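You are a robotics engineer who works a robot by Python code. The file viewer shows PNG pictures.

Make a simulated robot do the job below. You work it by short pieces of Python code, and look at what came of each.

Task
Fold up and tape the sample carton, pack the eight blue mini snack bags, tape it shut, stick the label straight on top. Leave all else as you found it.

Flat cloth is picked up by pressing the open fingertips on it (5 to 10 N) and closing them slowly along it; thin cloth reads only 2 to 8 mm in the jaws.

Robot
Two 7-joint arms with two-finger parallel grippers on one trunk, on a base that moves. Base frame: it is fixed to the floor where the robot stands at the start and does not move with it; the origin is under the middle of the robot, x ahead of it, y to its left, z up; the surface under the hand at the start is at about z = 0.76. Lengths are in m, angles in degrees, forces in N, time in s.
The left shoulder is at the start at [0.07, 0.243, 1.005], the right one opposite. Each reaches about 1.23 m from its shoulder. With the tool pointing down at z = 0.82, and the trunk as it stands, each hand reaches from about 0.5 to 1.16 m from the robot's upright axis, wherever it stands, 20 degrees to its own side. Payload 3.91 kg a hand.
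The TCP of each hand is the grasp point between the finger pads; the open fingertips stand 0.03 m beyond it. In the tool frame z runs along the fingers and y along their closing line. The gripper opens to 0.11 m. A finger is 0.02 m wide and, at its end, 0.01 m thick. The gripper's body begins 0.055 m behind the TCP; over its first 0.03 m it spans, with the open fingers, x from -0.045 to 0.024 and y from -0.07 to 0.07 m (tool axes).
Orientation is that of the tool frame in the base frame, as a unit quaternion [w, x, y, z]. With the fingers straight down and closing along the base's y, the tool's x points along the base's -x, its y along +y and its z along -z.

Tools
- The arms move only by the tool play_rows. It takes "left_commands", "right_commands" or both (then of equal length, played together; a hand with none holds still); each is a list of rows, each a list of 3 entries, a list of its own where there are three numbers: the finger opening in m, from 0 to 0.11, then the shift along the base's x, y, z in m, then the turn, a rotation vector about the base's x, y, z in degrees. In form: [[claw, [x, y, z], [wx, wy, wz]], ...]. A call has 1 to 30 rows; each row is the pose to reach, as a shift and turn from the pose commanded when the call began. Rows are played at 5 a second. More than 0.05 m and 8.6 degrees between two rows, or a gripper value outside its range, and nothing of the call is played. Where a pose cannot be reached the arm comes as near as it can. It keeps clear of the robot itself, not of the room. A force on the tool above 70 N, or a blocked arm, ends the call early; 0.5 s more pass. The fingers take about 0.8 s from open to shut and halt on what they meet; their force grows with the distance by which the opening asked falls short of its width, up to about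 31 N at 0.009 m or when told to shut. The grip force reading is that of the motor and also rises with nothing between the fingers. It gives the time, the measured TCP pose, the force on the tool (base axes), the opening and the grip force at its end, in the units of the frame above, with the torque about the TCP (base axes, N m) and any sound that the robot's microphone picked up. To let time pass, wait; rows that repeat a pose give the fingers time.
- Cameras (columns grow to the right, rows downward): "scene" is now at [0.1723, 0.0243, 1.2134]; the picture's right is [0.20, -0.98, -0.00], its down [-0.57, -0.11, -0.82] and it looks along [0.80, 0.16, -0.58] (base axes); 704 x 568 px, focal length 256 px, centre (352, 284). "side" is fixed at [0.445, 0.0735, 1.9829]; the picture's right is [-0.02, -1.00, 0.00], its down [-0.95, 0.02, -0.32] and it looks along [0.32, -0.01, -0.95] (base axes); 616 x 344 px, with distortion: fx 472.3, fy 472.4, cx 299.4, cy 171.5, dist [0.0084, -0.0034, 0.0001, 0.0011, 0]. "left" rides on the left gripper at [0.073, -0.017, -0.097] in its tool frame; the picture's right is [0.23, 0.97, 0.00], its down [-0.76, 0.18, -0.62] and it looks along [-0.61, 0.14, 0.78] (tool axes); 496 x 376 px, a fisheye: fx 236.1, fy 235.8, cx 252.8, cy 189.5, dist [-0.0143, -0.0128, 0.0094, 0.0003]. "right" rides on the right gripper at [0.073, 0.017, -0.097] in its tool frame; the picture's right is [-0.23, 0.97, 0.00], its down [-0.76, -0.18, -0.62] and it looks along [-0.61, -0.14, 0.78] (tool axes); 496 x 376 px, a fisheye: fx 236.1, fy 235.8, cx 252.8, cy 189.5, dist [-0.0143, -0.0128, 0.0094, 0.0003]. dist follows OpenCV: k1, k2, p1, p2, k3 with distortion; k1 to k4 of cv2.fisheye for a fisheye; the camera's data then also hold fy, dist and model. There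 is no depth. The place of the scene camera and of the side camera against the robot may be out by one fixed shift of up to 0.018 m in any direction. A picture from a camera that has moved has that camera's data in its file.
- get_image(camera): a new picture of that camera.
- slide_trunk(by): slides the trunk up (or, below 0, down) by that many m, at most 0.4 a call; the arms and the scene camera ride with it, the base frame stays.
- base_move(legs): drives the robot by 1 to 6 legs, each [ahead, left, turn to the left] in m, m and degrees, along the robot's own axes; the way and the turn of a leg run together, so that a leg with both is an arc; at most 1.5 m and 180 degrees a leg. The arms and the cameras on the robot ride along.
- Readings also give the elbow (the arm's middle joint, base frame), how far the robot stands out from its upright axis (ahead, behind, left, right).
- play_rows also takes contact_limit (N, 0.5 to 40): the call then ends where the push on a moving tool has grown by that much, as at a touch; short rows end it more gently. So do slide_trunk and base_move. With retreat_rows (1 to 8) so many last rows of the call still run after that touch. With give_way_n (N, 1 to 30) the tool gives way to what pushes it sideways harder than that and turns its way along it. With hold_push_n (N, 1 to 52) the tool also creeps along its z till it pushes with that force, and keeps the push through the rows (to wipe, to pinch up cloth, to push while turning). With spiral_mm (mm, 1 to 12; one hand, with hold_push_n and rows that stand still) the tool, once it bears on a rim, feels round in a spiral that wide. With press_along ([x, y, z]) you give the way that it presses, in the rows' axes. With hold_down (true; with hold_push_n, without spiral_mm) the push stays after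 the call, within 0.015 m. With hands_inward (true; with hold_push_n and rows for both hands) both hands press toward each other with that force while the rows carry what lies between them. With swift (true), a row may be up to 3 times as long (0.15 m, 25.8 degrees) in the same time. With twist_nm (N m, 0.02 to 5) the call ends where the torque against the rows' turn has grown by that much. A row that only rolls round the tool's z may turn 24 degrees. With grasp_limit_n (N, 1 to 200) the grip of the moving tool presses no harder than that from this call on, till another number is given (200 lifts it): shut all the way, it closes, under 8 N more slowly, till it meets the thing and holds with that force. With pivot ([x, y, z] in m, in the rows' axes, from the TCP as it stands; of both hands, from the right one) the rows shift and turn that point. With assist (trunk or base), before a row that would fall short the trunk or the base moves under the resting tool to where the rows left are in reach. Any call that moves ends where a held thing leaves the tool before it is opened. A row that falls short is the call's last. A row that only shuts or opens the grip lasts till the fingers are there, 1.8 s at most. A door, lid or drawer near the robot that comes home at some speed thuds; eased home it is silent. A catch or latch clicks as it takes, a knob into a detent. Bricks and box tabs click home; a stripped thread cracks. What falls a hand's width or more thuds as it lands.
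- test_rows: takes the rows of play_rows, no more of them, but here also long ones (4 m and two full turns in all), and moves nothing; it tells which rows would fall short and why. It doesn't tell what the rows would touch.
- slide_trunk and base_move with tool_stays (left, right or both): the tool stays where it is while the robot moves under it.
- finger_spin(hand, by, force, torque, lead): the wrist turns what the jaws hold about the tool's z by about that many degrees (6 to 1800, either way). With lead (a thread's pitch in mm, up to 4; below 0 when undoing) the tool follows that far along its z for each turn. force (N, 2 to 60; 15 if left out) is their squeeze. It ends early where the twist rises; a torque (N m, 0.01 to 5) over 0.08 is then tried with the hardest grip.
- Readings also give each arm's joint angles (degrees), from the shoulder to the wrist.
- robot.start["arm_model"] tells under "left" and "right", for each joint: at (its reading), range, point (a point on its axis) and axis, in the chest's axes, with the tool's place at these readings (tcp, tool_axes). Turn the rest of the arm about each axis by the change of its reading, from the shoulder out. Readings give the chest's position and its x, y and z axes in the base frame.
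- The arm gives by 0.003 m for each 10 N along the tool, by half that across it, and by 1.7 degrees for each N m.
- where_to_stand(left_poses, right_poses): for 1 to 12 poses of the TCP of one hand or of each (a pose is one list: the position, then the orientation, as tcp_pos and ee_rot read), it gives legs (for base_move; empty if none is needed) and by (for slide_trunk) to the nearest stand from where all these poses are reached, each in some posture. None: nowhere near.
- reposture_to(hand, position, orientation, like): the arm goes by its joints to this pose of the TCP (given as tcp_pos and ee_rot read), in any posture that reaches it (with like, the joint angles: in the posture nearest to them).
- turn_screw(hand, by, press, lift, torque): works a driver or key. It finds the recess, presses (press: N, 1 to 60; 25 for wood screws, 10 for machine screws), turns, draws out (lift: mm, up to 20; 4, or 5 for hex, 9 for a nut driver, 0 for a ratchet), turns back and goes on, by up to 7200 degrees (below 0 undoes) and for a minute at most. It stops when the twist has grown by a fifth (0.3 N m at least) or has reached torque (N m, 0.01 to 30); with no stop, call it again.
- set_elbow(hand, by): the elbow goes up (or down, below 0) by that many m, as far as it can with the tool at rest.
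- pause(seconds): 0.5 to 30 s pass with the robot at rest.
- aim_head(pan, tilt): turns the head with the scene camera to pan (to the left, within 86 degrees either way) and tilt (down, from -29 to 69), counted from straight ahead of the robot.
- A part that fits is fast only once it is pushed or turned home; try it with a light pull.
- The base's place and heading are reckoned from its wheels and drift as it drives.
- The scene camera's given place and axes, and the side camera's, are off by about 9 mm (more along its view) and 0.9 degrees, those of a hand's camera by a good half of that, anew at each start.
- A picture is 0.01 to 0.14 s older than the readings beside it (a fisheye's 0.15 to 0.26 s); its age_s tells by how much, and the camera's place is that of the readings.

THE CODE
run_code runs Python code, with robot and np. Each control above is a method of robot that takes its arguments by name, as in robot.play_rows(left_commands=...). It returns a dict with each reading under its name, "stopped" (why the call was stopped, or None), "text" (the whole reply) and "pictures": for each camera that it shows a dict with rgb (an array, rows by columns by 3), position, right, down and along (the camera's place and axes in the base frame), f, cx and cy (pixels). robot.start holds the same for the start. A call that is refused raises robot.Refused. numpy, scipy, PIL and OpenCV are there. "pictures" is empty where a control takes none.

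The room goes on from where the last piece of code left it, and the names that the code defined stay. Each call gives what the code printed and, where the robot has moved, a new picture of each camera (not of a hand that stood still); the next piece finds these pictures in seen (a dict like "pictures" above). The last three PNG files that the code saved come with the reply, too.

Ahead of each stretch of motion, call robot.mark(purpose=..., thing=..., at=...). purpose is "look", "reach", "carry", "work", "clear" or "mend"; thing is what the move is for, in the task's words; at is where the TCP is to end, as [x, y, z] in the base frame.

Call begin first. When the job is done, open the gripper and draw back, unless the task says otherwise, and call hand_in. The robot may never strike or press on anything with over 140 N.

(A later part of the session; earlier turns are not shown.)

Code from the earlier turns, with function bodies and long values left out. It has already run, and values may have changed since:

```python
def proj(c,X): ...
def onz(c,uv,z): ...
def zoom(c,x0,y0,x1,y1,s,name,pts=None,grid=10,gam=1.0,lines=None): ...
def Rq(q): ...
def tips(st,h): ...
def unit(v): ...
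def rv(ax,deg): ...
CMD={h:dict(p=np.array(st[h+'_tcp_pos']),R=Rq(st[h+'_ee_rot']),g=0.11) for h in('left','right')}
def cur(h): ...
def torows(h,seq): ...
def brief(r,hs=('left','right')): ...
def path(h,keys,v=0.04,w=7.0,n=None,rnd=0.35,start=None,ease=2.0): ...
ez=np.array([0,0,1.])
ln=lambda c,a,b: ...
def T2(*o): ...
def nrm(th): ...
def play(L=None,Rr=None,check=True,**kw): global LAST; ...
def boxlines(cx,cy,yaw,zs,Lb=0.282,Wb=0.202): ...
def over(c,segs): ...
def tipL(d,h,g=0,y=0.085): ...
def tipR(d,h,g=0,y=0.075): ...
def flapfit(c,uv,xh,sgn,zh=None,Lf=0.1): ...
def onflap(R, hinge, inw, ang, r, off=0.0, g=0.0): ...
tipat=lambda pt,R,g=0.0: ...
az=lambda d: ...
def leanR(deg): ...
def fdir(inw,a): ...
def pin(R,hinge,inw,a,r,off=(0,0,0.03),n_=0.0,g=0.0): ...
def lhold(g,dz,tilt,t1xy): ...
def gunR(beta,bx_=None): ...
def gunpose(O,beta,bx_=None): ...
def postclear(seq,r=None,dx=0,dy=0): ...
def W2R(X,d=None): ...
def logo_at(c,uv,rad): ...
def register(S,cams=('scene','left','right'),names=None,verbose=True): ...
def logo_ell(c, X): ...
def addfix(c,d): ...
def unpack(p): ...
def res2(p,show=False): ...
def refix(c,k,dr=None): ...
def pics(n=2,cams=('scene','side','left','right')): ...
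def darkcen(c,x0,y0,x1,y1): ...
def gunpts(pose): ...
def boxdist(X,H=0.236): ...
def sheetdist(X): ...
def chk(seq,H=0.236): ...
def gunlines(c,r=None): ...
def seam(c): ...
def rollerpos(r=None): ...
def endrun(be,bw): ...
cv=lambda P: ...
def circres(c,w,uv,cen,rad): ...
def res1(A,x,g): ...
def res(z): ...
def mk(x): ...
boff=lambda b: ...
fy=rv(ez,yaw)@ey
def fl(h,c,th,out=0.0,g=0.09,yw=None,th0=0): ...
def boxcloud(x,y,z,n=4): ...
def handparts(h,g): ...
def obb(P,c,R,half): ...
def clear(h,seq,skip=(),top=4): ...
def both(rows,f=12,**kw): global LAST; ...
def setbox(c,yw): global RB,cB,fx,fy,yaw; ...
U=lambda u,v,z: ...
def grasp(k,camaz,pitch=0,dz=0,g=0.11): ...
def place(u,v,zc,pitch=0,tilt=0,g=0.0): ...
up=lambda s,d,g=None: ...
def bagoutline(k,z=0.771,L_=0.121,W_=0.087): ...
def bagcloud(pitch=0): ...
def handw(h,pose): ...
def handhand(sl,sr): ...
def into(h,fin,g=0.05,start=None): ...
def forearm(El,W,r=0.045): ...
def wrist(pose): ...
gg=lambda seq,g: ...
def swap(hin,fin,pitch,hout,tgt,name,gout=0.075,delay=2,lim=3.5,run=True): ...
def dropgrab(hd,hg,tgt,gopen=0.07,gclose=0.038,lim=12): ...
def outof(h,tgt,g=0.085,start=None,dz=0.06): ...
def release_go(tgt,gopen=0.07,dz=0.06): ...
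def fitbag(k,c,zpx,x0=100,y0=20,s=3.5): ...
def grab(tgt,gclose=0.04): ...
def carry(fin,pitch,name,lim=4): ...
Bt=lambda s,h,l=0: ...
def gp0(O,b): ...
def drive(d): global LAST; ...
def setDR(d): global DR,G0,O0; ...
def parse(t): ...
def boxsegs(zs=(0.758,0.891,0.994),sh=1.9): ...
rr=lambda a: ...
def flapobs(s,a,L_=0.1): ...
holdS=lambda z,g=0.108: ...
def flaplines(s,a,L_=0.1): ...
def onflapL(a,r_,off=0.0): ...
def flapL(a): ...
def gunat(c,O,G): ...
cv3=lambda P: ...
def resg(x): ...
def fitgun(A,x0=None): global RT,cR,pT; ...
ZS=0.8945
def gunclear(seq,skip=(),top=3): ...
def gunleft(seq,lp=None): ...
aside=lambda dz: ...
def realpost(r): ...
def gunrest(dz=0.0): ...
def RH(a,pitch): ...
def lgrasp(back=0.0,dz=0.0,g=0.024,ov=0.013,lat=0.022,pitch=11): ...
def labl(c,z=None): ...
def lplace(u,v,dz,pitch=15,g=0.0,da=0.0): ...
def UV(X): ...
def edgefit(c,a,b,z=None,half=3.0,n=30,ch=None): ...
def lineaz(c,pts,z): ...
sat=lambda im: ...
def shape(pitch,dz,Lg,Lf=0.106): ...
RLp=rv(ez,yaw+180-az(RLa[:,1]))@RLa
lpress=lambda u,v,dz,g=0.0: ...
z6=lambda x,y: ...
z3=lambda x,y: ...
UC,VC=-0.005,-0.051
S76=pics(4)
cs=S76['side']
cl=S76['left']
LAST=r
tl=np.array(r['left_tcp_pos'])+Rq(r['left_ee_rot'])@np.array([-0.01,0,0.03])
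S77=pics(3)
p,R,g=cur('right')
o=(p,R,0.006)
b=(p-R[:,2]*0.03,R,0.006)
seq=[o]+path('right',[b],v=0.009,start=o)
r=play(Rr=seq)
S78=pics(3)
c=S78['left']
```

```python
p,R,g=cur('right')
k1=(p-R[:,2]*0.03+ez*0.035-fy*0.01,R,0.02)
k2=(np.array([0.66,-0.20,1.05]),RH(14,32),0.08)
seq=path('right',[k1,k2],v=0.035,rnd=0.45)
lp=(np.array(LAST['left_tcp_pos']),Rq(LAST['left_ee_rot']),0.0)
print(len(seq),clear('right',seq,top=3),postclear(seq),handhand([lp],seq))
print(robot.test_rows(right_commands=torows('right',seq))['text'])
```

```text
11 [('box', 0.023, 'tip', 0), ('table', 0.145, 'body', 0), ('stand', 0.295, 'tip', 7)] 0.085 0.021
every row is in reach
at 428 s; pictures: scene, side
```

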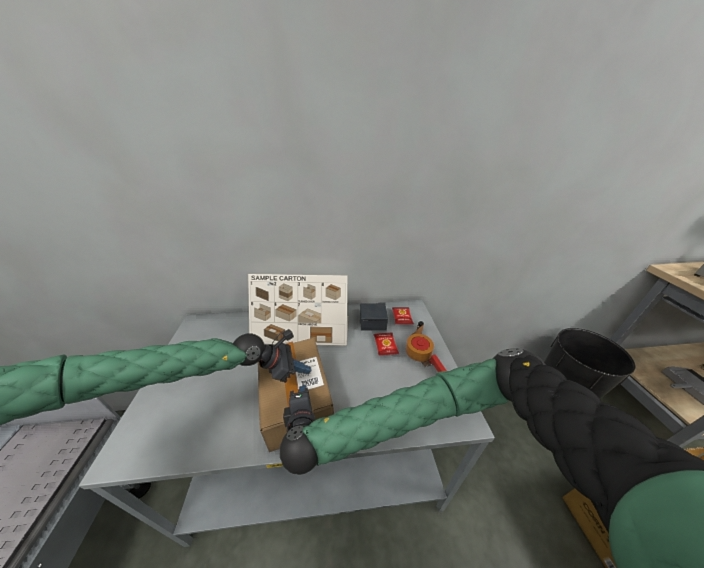

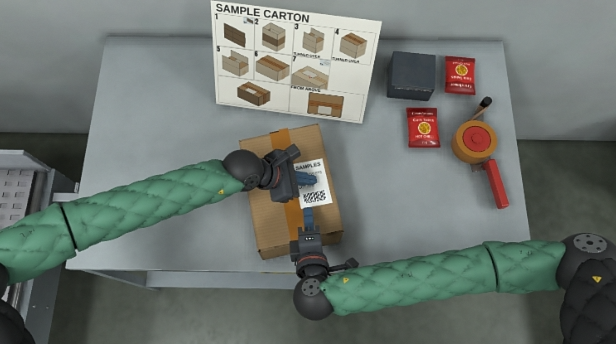

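```python
for P2,a_,pit in(((0.76,-0.20,1.03),0,28),((0.78,-0.20,1.04),3,28),((0.74,-0.17,1.03),3,30)):
    k1=(p-R[:,2]*0.02+ez*0.035-fy*0.035,R,0.015)
    k2=(np.array(P2),RH(a_,pit),0.08)
    seq=path('right',[k1,k2],v=0.035,rnd=0.45)
    print(len(seq),clear('right',seq,top=3),postclear(seq),[handhand([lp],[s]) for s in seq[:6]],robot.test_rows(right_commands=torows('right',seq))['text'])
```

```text
11 [('box', 0.023, 'tip', 0), ('table', 0.143, 'body', 0), ('stand', 0.207, 'tip', 10)] 0.158 [np.float64(0.028), np.float64(0.03), np.float64(0.048), np.float64(0.078), np.float64(0.106), np.float64(0.125)] every row is in reach
11 [('box', 0.023, 'tip', 0), ('table', 0.144, 'body', 0), ('stand', 0.191, 'tip', 10)] 0.17 [np.float64(0.028), np.float64(0.03), np.float64(0.049), np.float64(0.08), np.float64(0.104), np.float64(0.124)] every row is in reach
10 [('box', 0.023, 'tip', 0), ('table', 0.143, 'body', 0), ('stand', 0.217, 'tip', 9)] 0.158 [np.float64(0.028), np.float64(0.03), np.float64(0.047), np.float64(0.077), np.float64(0.108), np.float64(0.126)] every row is in reach
at 428 s; pictures: scene, side
```

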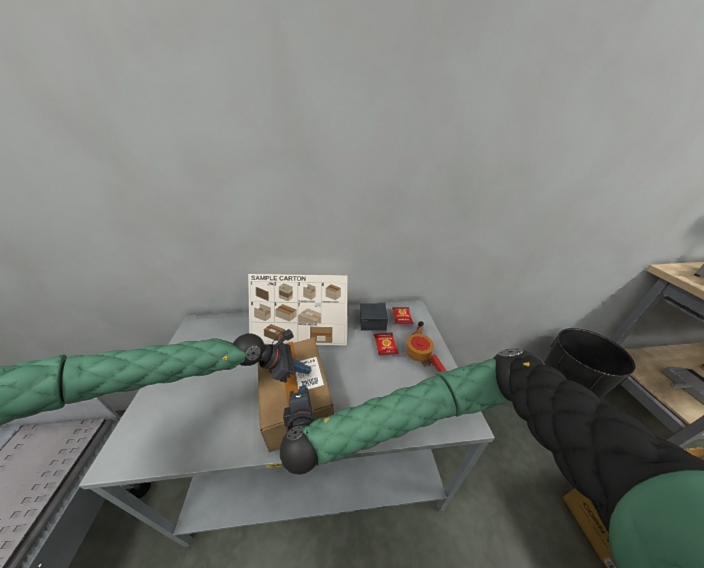

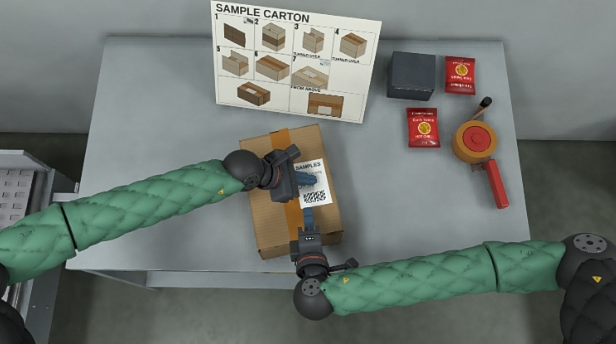

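```python
k2=(np.array([0.79,-0.20,1.04]),RH(3,28),0.08)
seq=path('right',[k1,k2],v=0.035,rnd=0.45)
print(postclear(seq),clear('right',seq,top=2))
robot.mark(purpose='clear',thing='label',at=[float(x) for x in k2[0]])
r=play(Rr=seq); brief(r,['left'])
if not r.get('bad'):
    robot.mark(purpose='work',thing='label',at=[float(x) for x in r['left_tcp_pos']])
    rows=[[float(g_),[0,0,0],[0,0,0]] for g_ in np.r_[np.linspace(0.008,0.088,10),0.088]]
    r=robot.play_rows(left_commands=rows,hold_push_n=7,press_along=[0,0,-1]); LAST=r; brief(r,['left'])
    tl=np.array(r['left_tcp_pos'])+Rq(r['left_ee_rot'])@np.array([-0.01,0,0.03]); print(UV(tl))
S79=pics(3)
c=S79['side']; zoom(c,220,110,370,270,6,'/tmp/a.png',grid=10,lines=[ln(c,a,b) for a,b in boxsegs((ZS,))])
c=S79['left']; zoom(c,100,0,496,260,3,'/tmp/c.png',grid=50,gam=0.9)
```

```text
0.174 [('box', 0.023, 'tip', 0), ('table', 0.144, 'body', 0)]
t 431.3 stopped: None
  right p [0.7897, -0.2, 1.0392] err mm [-0.3  0.  -0.8] [-0.   0.  -0.2] F [0.5, 0.2, 0.2] T [-0.01, 0.02, 0.01] gap 0.0801 gf 0.0 
     q [67.0, 54.3, -98.0, 123.5, -2.2, -66.6, 4.2] elb [0.4439, -0.6617, 1.272]
  >> right joints allow a turn about the tool's z of: [270.0, -210.0] | stops so far: 1
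t 431.3 stopped: None
  left p [0.7865, 0.0546, 0.9245] err mm [  1.7  -1.1 -14.3] [ 0.4  0.3 -0. ] F [0.2, 2.4, 5.4] T [-0.03, -0.05, 0.01] gap 0.0 gf 24.4 
     q [69.1, 43.1, -100.7, 101.4, -86.3, 28.0, -34.2] elb [0.5162, 0.5867, 1.2542]
  >> right joints allow a turn about the tool's z of: [270.0, -210.0] | stops so far: 1
t 435.7 stopped: None
  left p [0.785, 0.0549, 0.9232] err mm [  0.2  -0.8 -15.6] [ 0.4  0.1 -0.3] F [-1.5, -0.6, 6.1] T [-0.06, -0.02, -0.01] gap 0.0879 gf 0.0 
     q [68.9, 43.0, -100.5, 101.3, -86.3, 28.1, -34.8] elb [0.5147, 0.5891, 1.2541]
  >> left joints allow a turn about the tool's z of: [130.0, -320.0] | stops so far: 1
[-0.005  -0.0516  0.0003]
at 436 s; pictures: scene, right, left, side, a.png, c.png
```

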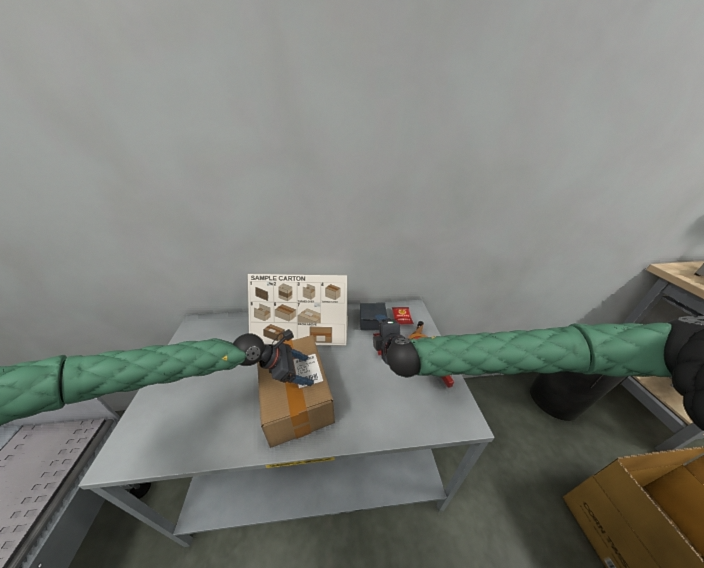

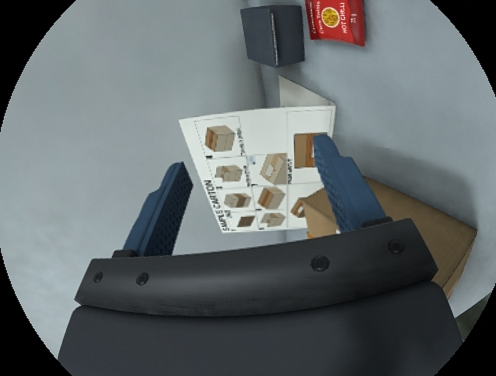

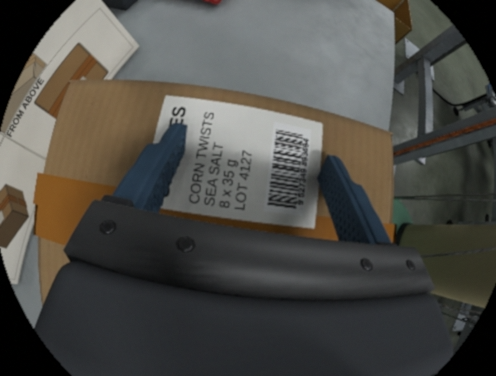

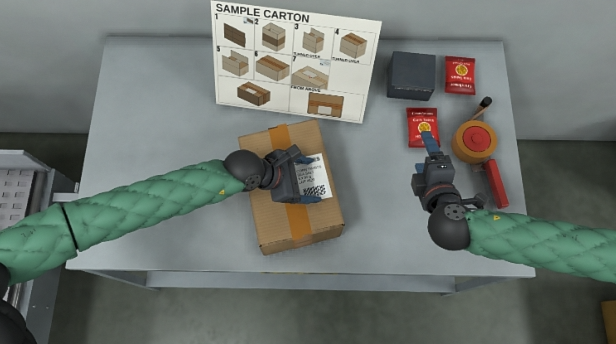

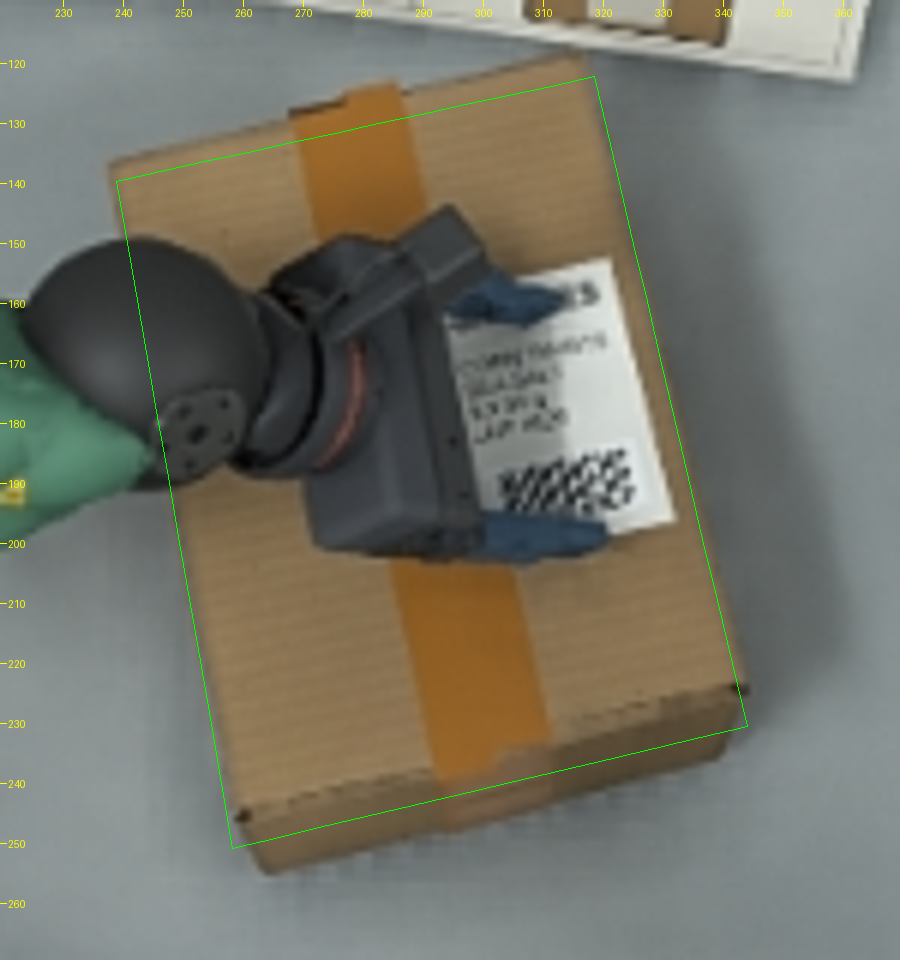

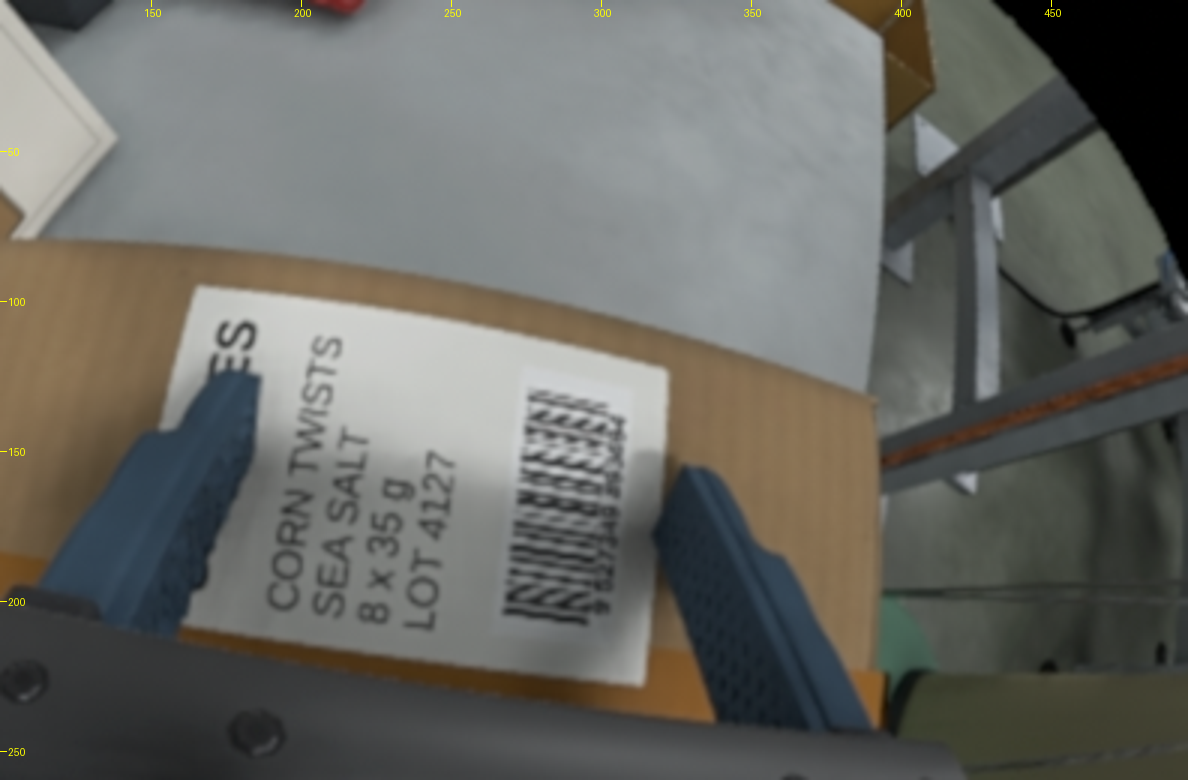

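```python
cs=S79['side']; cl=S79['left']
Ls={}
for n_,p_ in(('FR',z6(611,259)),('NR',z6(677,520))): Ls[n_]=onz(cs,np.array([p_]),ZS+0.002)[0]; print(n_,UV(Ls[n_]))
for n_,p_ in(('FR',z3(196,286)),('NR',z3(669,369)),('NL',z3(644,686))): print('left cam',n_,UV(onz(cl,np.array([p_]),ZS+0.002)[0]))
print('label right',lineaz(cs,edgefit(cs,z6(611,259),z6(677,520),half=2),ZS))
print('box right',lineaz(cs,edgefit(cs,z6(583,57),z6(748,688),half=2.5,ch=sat),ZS))
print('box left',lineaz(cs,edgefit(cs,z6(180,520),z6(236,815),half=2.5,ch=sat),ZS))
print('far',lineaz(cs,edgefit(cs,z6(410,90),z6(580,56),half=2.5,ch=sat),ZS))
print([UV(t_) for t_ in tips(LAST,'left')])
print(LAST['text'])
```

```text
FR [ 0.0622 -0.0913  0.002 ]
NR [-0.0514 -0.0934  0.002 ]
left cam FR [ 0.0635 -0.0904  0.002 ]
left cam NR [-0.0485 -0.0937  0.002 ]
left cam NL [-0.0505 -0.0188  0.002 ]
label right (np.float64(1.19), array([ 0.0053, -0.0918,  0.    ]))
box right (np.float64(1.26), array([ 0.0118, -0.1029,  0.    ]))
box left (np.float64(1.07), array([-0.0726,  0.1003,  0.    ]))
far (np.float64(2.6), array([ 0.1553, -0.0616,  0.    ]))
[array([ 0.0389, -0.0518,  0.0003]), array([ 0.0389, -0.0661,  0.0144]), array([ 0.0489, -0.0661,  0.0144]), array([ 0.0489, -0.0519,  0.0003]), array([-0.049 , -0.0514,  0.0003]), array([-0.049 , -0.0657,  0.0144]), array([-0.059 , -0.0656,  0.0144]), array([-0.059 , -0.0514,  0.0003])]
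t: 435.7
left_tcp_pos: [0.785, 0.0549, 0.9232]
left_ee_rot: [0.245, 0.707, -0.597, 0.29]
left_wrist_force: [-1.5, -0.6, 6.1]
left_mean force: [-1.47, -0.11, 7.49]
left_wrist_torque: [-0.06, -0.02, -0.01]
left_finger_gap: 0.0879
left_gripper_force: 0.0
left_joint angles: [68.9, 43.0, -100.5, 101.3, -86.3, 28.1, -34.8]
left_elbow: [0.5147, 0.5891, 1.2541]
right_tcp_pos: [0.7903, -0.1996, 1.0387]
right_ee_rot: [-0.372, 0.622, -0.591, 0.354]
right_wrist_force: [0.0, -0.3, -0.1]
right_mean force: [0.08, -0.04, 0.09]
right_wrist_torque: [-0.01, 0.01, 0.0]
right_finger_gap: 0.0801
right_gripper_force: 0.1
right_joint angles: [67.0, 54.2, -98.0, 123.5, -2.2, -66.7, 4.1]
right_elbow: [0.4445, -0.6593, 1.2725]
left joints allow a turn about the tool's z of: [130.0, -320.0]
trunk travel left (down, up): [-0.856, 0.084]
robot x, y, heading: [0.0583, 0.0025, 0.1]
stands out: [0.787, 0.27, 0.672, 0.743]
chest position: [0.0702, -0.0007, 1.4099]
chest axes: [[1.0, 0.0017, -0.0084], [-0.0017, 1.0, 0.0006], [0.0084, -0.0006, 1.0]]
head pan, tilt: [-8.1, 34.6]
stops so far: 1
at 436 s; pictures: none, as the robot has not moved
```

```python
CMD['left'].update(p=np.array(LAST['left_tcp_pos'])-ez*0.003,R=RLp,g=0.088)
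RLq=rv(ez,1.2)@RLp
dab=lambda v,dz,g=0.082:(U(0.0055+0.021*(-0.0545-v),v,ZS+dz)-RLq@np.array([-0.01,0,0.03]),RLq,g)
p,R,g=cur('left')
seq=path('left',[(p+ez*0.016,R,g),dab(-0.079,0.016),dab(-0.079,0.008)],v=0.012,rnd=0.3)
print(len(seq),[np.round(UV(s[0]+s[1]@np.array([-0.01,0,0.03])),3).tolist() for s in seq])
robot.mark(purpose='work',thing='label',at=[float(x) for x in dab(-0.079,0)[0]])
r=play(L=seq)
tl=np.array(r['left_tcp_pos'])+Rq(r['left_ee_rot'])@np.array([-0.01,0,0.03]); print(UV(tl))
r=robot.play_rows(left_commands=[[0.082,[0,0,0],[0,0,0]]]*6,hold_push_n=13,press_along=[0,0,-1]); LAST=r; brief(r,['left'])
tl=np.array(r['left_tcp_pos'])+Rq(r['left_ee_rot'])@np.array([-0.01,0,0.03]); print(UV(tl))
S80=pics(3)
c=S80['side']; zoom(c,220,110,370,270,6,'/tmp/a.png',grid=10)
c=S80['left']; zoom(c,100,0,496,260,3,'/tmp/c.png',grid=50,gam=0.9)
```

```text
7 [[-0.005, -0.052, 0.001], [-0.005, -0.052, 0.007], [-0.003, -0.057, 0.014], [0.001, -0.066, 0.015], [0.005, -0.076, 0.015], [0.006, -0.079, 0.011], [0.006, -0.079, 0.008]]
t 438.6 stopped: None
  left p [0.8, 0.0312, 0.9318] err mm [-0.2  1.3  1. ] [ 0.6  0.6 -0.4] F [0.2, -0.7, 0.2] T [-0.01, 0.02, 0.02] gap 0.0819 gf 0.2 
     q [69.8, 40.5, -100.2, 100.0, -88.1, 28.6, -30.4] elb [0.5339, 0.5662, 1.2529]
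  >> left joints allow a turn about the tool's z of: [140.0, -320.0] | stops so far: 1
[ 0.0057 -0.0774  0.0089]
t 439.9 stopped: None
  left p [0.8005, 0.0316, 0.9233] err mm [ 0.3  1.7 -7.5] [ 0.1  0.  -0.5] F [-1.5, -1.3, 14.3] T [-0.16, -0.2, -0.02] gap 0.0817 gf 0.0 
     q [68.7, 40.3, -99.9, 99.1, -87.7, 27.8, -31.9] elb [0.5305, 0.5676, 1.2491]
  >> left joints allow a turn about the tool's z of: [140.0, -320.0] | stops so far: 1
[ 0.0065 -0.0774  0.0005]
at 440 s; pictures: scene, left, side, a.png, c.png
```

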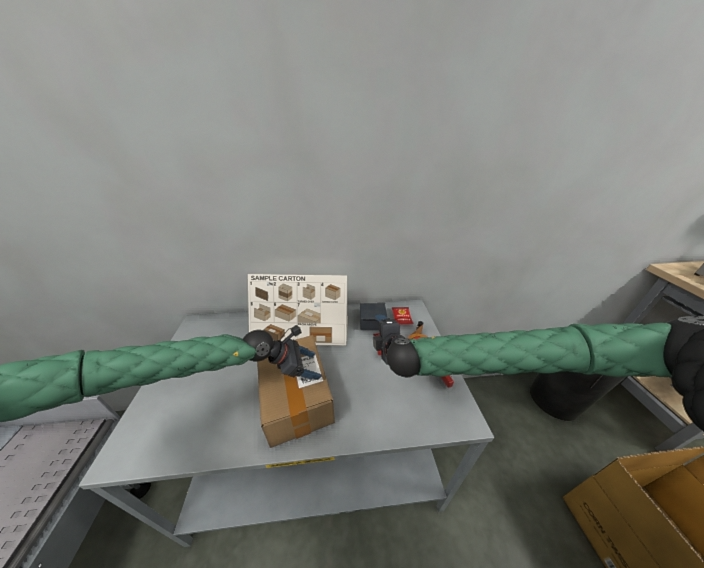

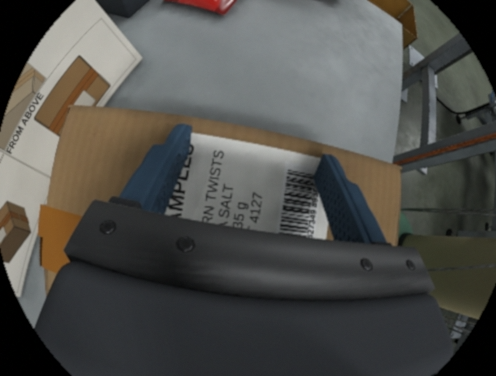

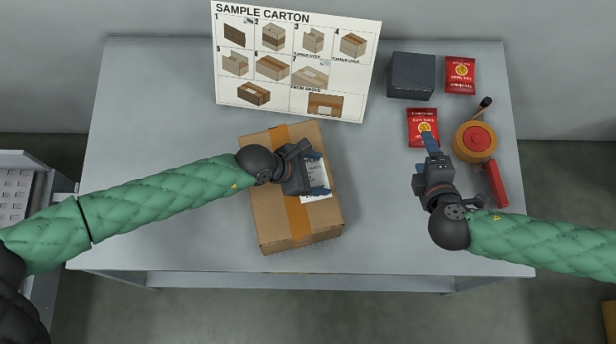

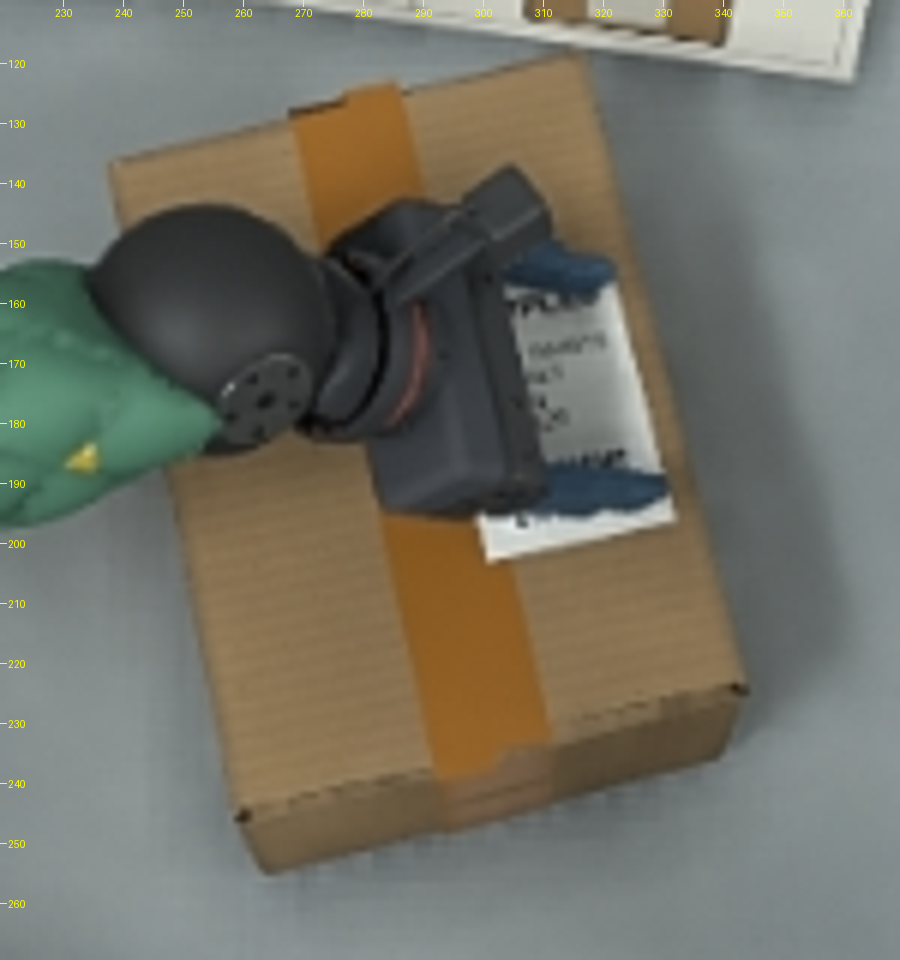

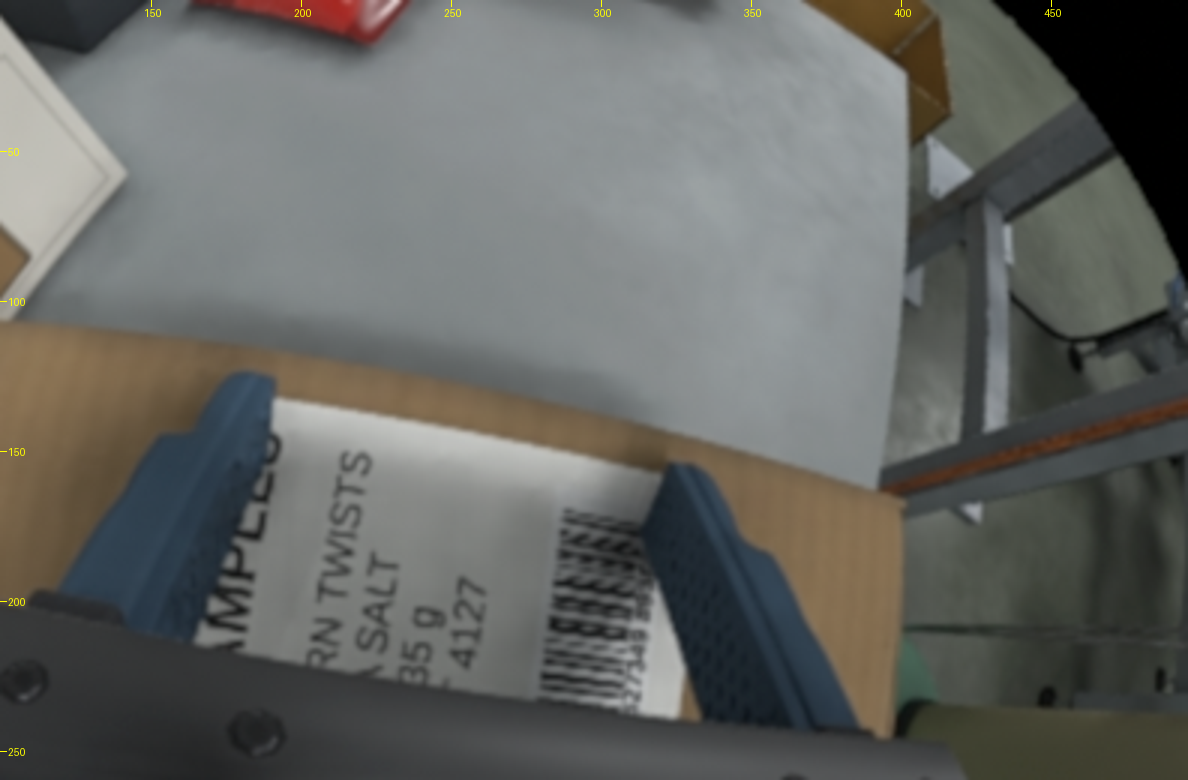

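```python
CMD['left'].update(p=np.array(LAST['left_tcp_pos'])-ez*0.003,R=RLq,g=0.082)
p,R,g=cur('left')
seq=path('left',[(p+ez*0.017,R,g),dab(-0.031,0.016),dab(-0.031,0.008)],v=0.016,rnd=0.25)
print(len(seq),[np.round(UV(s[0]+s[1]@np.array([-0.01,0,0.03])),3).tolist() for s in seq])
robot.mark(purpose='work',thing='label',at=[float(x) for x in dab(-0.031,0)[0]])
r=play(L=seq)
r=robot.play_rows(left_commands=[[0.082,[0,0,0],[0,0,0]]]*6,hold_push_n=10,press_along=[0,0,-1]); LAST=r; brief(r,['left'])
tl=np.array(r['left_tcp_pos'])+Rq(r['left_ee_rot'])@np.array([-0.01,0,0.03]); print(UV(tl))
S81=pics(3)
c=S81['side']; zoom(c,220,110,370,270,6,'/tmp/a.png',grid=10)
c=S81['left']; zoom(c,100,0,496,260,3,'/tmp/c.png',grid=50,gam=0.9)
```

```text
7 [[0.007, -0.077, 0.002], [0.007, -0.077, 0.011], [0.006, -0.065, 0.015], [0.006, -0.052, 0.015], [0.005, -0.038, 0.016], [0.005, -0.031, 0.012], [0.005, -0.031, 0.008]]
t 441.8 stopped: None
  left p [0.7914, 0.0772, 0.9287] err mm [ 0.4  0.1 -2.1] [ 0.4  0.7 -0.4] F [-0.2, -0.2, 0.7] T [-0.02, 0.03, 0.0] gap 0.0821 gf 0.1 
     q [68.1, 45.1, -98.6, 101.6, -85.3, 29.5, -35.7] elb [0.5037, 0.5989, 1.2545]
  >> left joints allow a turn about the tool's z of: [130.0, -310.0] | stops so far: 1
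t 443.1 stopped: None
  left p [0.7909, 0.0787, 0.9239] err mm [-0.1  1.6 -6.9] [ 0.2  0.1 -0.3] F [-4.1, 1.3, 11.3] T [-0.08, -0.17, 0.06] gap 0.0819 gf 0.0 
     q [67.4, 44.9, -98.4, 101.0, -85.2, 28.9, -36.7] elb [0.5036, 0.6012, 1.2504]
  >> left joints allow a turn about the tool's z of: [130.0, -310.0] | stops so far: 1
[ 0.0051 -0.0293  0.0011]
at 443 s; pictures: scene, left, side, a.png, c.png
```

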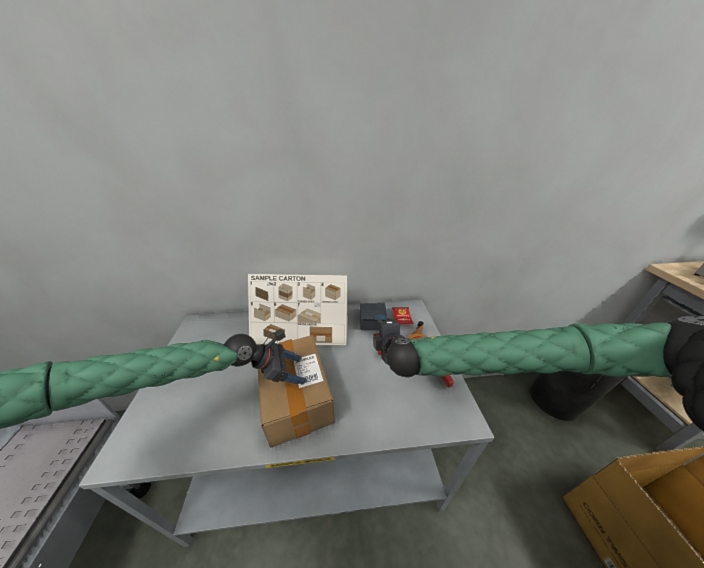

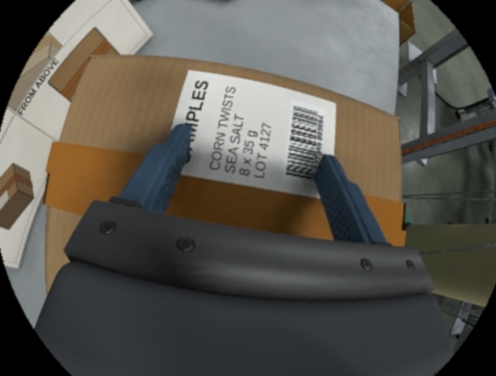

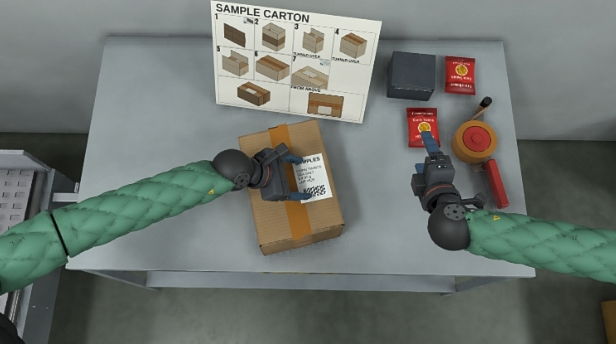

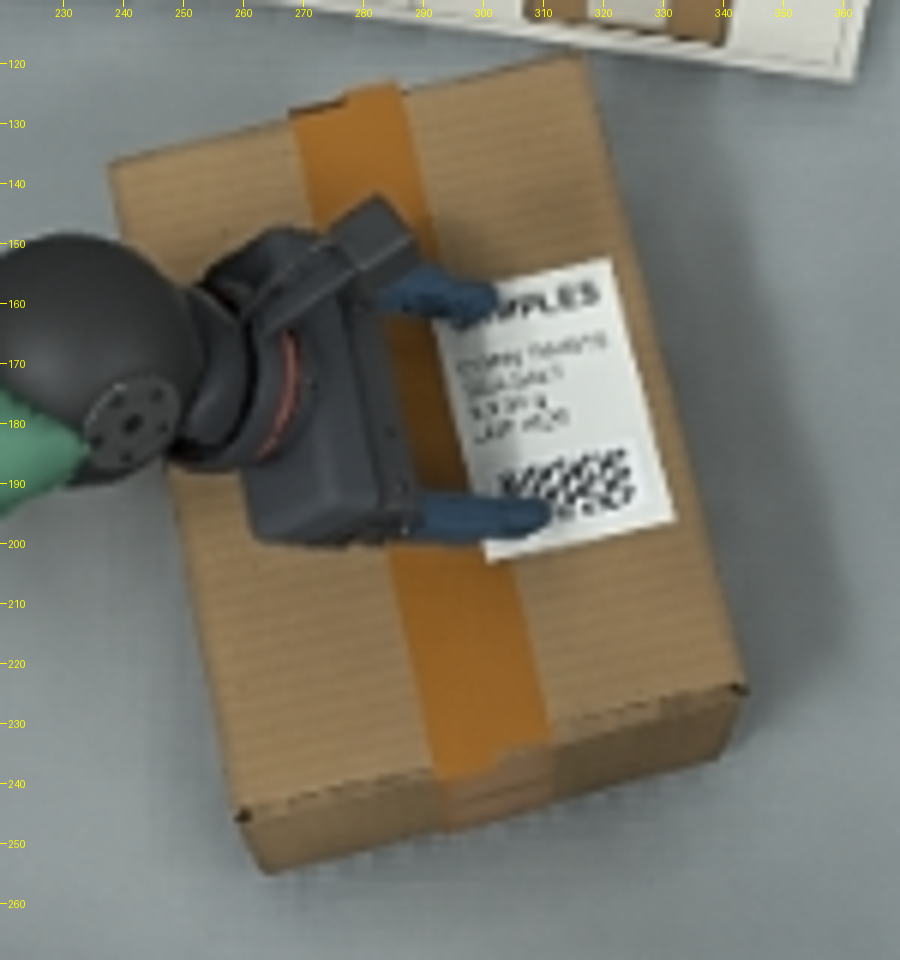

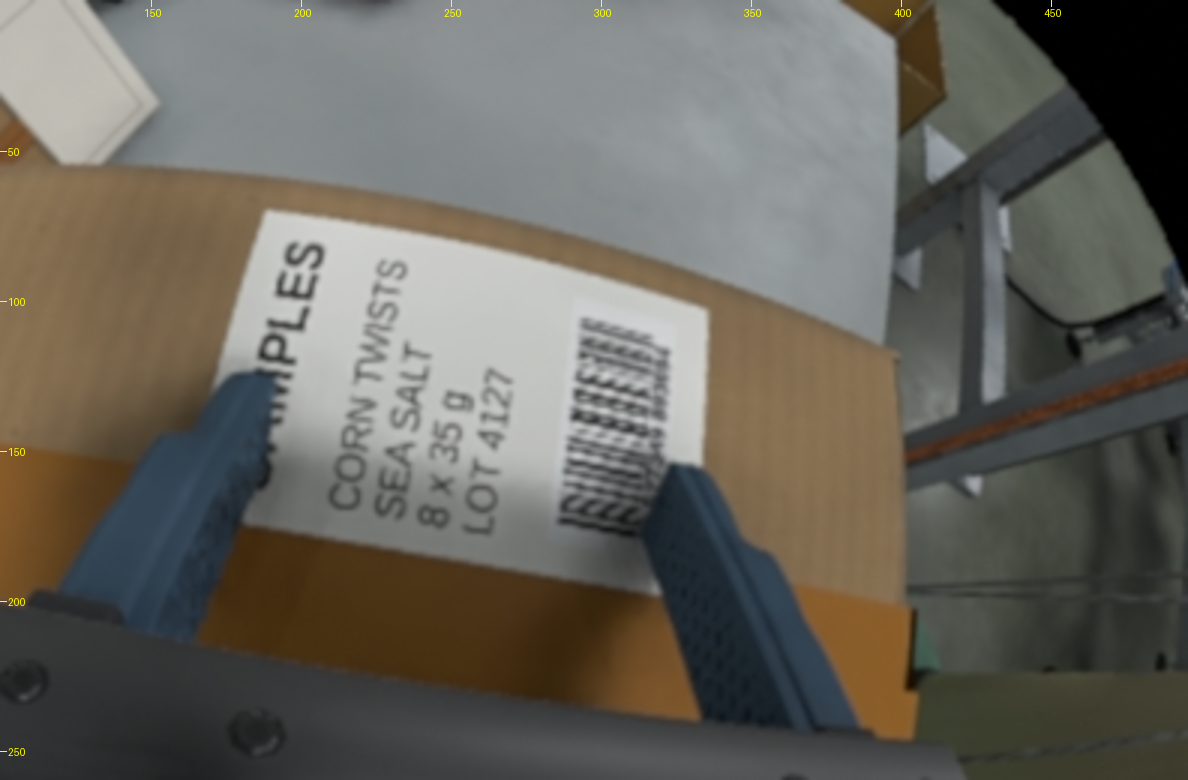

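```python
CMD['left'].update(p=np.array(LAST['left_tcp_pos'])-ez*0.003,R=RLq,g=0.082)
p,R,g=cur('left')
def fakecam(s):
    c=dict(S81['left']); c['position']=s[0]+s[1]@np.array([0.073,-0.017,-0.097])
    c['right']=s[1]@unit(np.array([0.23,0.97,0]));c['down']=s[1]@unit(np.array([-0.76,0.18,-0.62]));c['along']=s[1]@unit(np.array([-0.61,0.14,0.78])); return c
tail=[U(0.155,0.024,ZS),U(0.155,-0.024,ZS),U(0.155,0.024,0.76),U(0.155,-0.024,0.76)]
for (u,v,z,da) in((0.19,0.17,1.04,-10),(0.20,0.19,1.04,-15),(0.20,0.16,1.05,-20),(0.21,0.20,1.03,-10)):
    e=(U(u,v,z),rv(ez,da)@RLq,0.09); k1=(p+ez*0.06+fy*0.02,R,0.085)
    seq=path('left',[k1,e],v=0.035,rnd=0.45); c=fakecam(e)
    print(np.round(e[0],3),UV(c['position']),np.round(proj(c,tail)).tolist(),len(seq),clear('left',seq[2:],top=3),robot.test_rows(left_commands=torows('left',seq))['text'][:160])
```

```text
[0.941 0.293 1.04 ] [0.2094 0.1842 0.2657] [[263.0, 88.0], [263.0, 60.0], [248.0, 124.0], [248.0, 101.0]] 11 [('box', 0.053, 'tip', 0), ('stand', 0.071, 'fing', 8), ('sheet', 0.189, '', 8)] every row is in reach
[0.948 0.314 1.04 ] [0.2206 0.2024 0.2657] [[259.0, 73.0], [256.0, 47.0], [246.0, 112.0], [244.0, 90.0]] 12 [('box', 0.052, 'tip', 0), ('stand', 0.069, 'fing', 9), ('sheet', 0.187, '', 9)] every row is in reach
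[0.953 0.285 1.05 ] [0.2216 0.1706 0.2757] [[251.0, 93.0], [245.0, 65.0], [240.0, 128.0], [236.0, 105.0]] 11 [('box', 0.054, 'tip', 0), ('stand', 0.06, 'fing', 8), ('sheet', 0.184, '', 8)] every row is in reach
[0.956 0.326 1.03 ] [0.2294 0.2142 0.2557] [[279.0, 67.0], [278.0, 42.0], [260.0, 108.0], [260.0, 86.0]] 12 [('box', 0.052, 'tip', 0), ('stand', 0.061, 'fing', 9), ('sheet', 0.177, '', 9)] every row is in reach
at 443 s; pictures: scene, side
```

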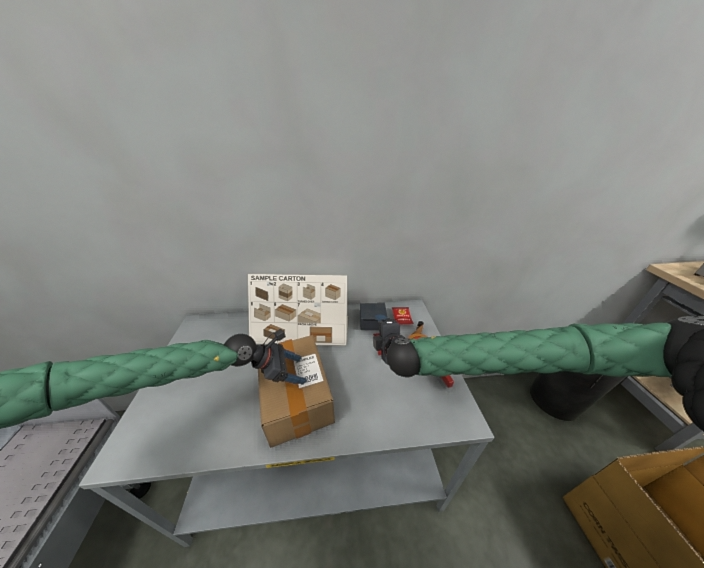

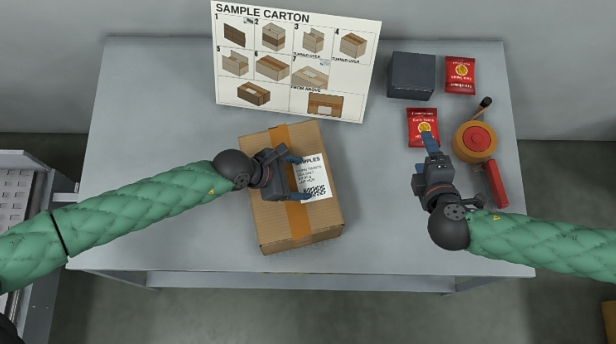

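```python
e=(U(0.21,0.20,1.04),rv(ez,-10)@RLq,0.09); k1=(p+ez*0.06+fy*0.02,R,0.085)
seq=path('left',[k1,e],v=0.035,rnd=0.45)
robot.mark(purpose='clear',thing='label',at=[float(x) for x in e[0]])
r=play(L=seq)
S82=pics(6)
c=S82['side']; zoom(c,220,105,370,270,6,'/tmp/a.png',grid=10)
c=S82['left']; zoom(c,220,0,440,200,5,'/tmp/b.png',grid=20,gam=0.8)
c=S82['scene']; zoom(c,230,270,470,460,4.5,'/tmp/c.png',grid=20)
```

```text
t 446.7 stopped: None
  left p [0.9557, 0.3234, 1.0375] err mm [-0.2 -2.6 -2.5] [0.8 0.3 0. ] F [-0.2, -0.1, 1.2] T [0.01, 0.01, 0.0] gap 0.0902 gf 0.1 
     q [70.5, 49.6, -83.6, 74.7, -55.7, 63.3, -79.1] elb [0.4874, 0.6309, 1.2856]
  >> left joints allow a turn about the tool's z of: [90.0, -280.0] | stops so far: 1
at 447 s; pictures: scene, left, side, a.png, b.png, c.png
```

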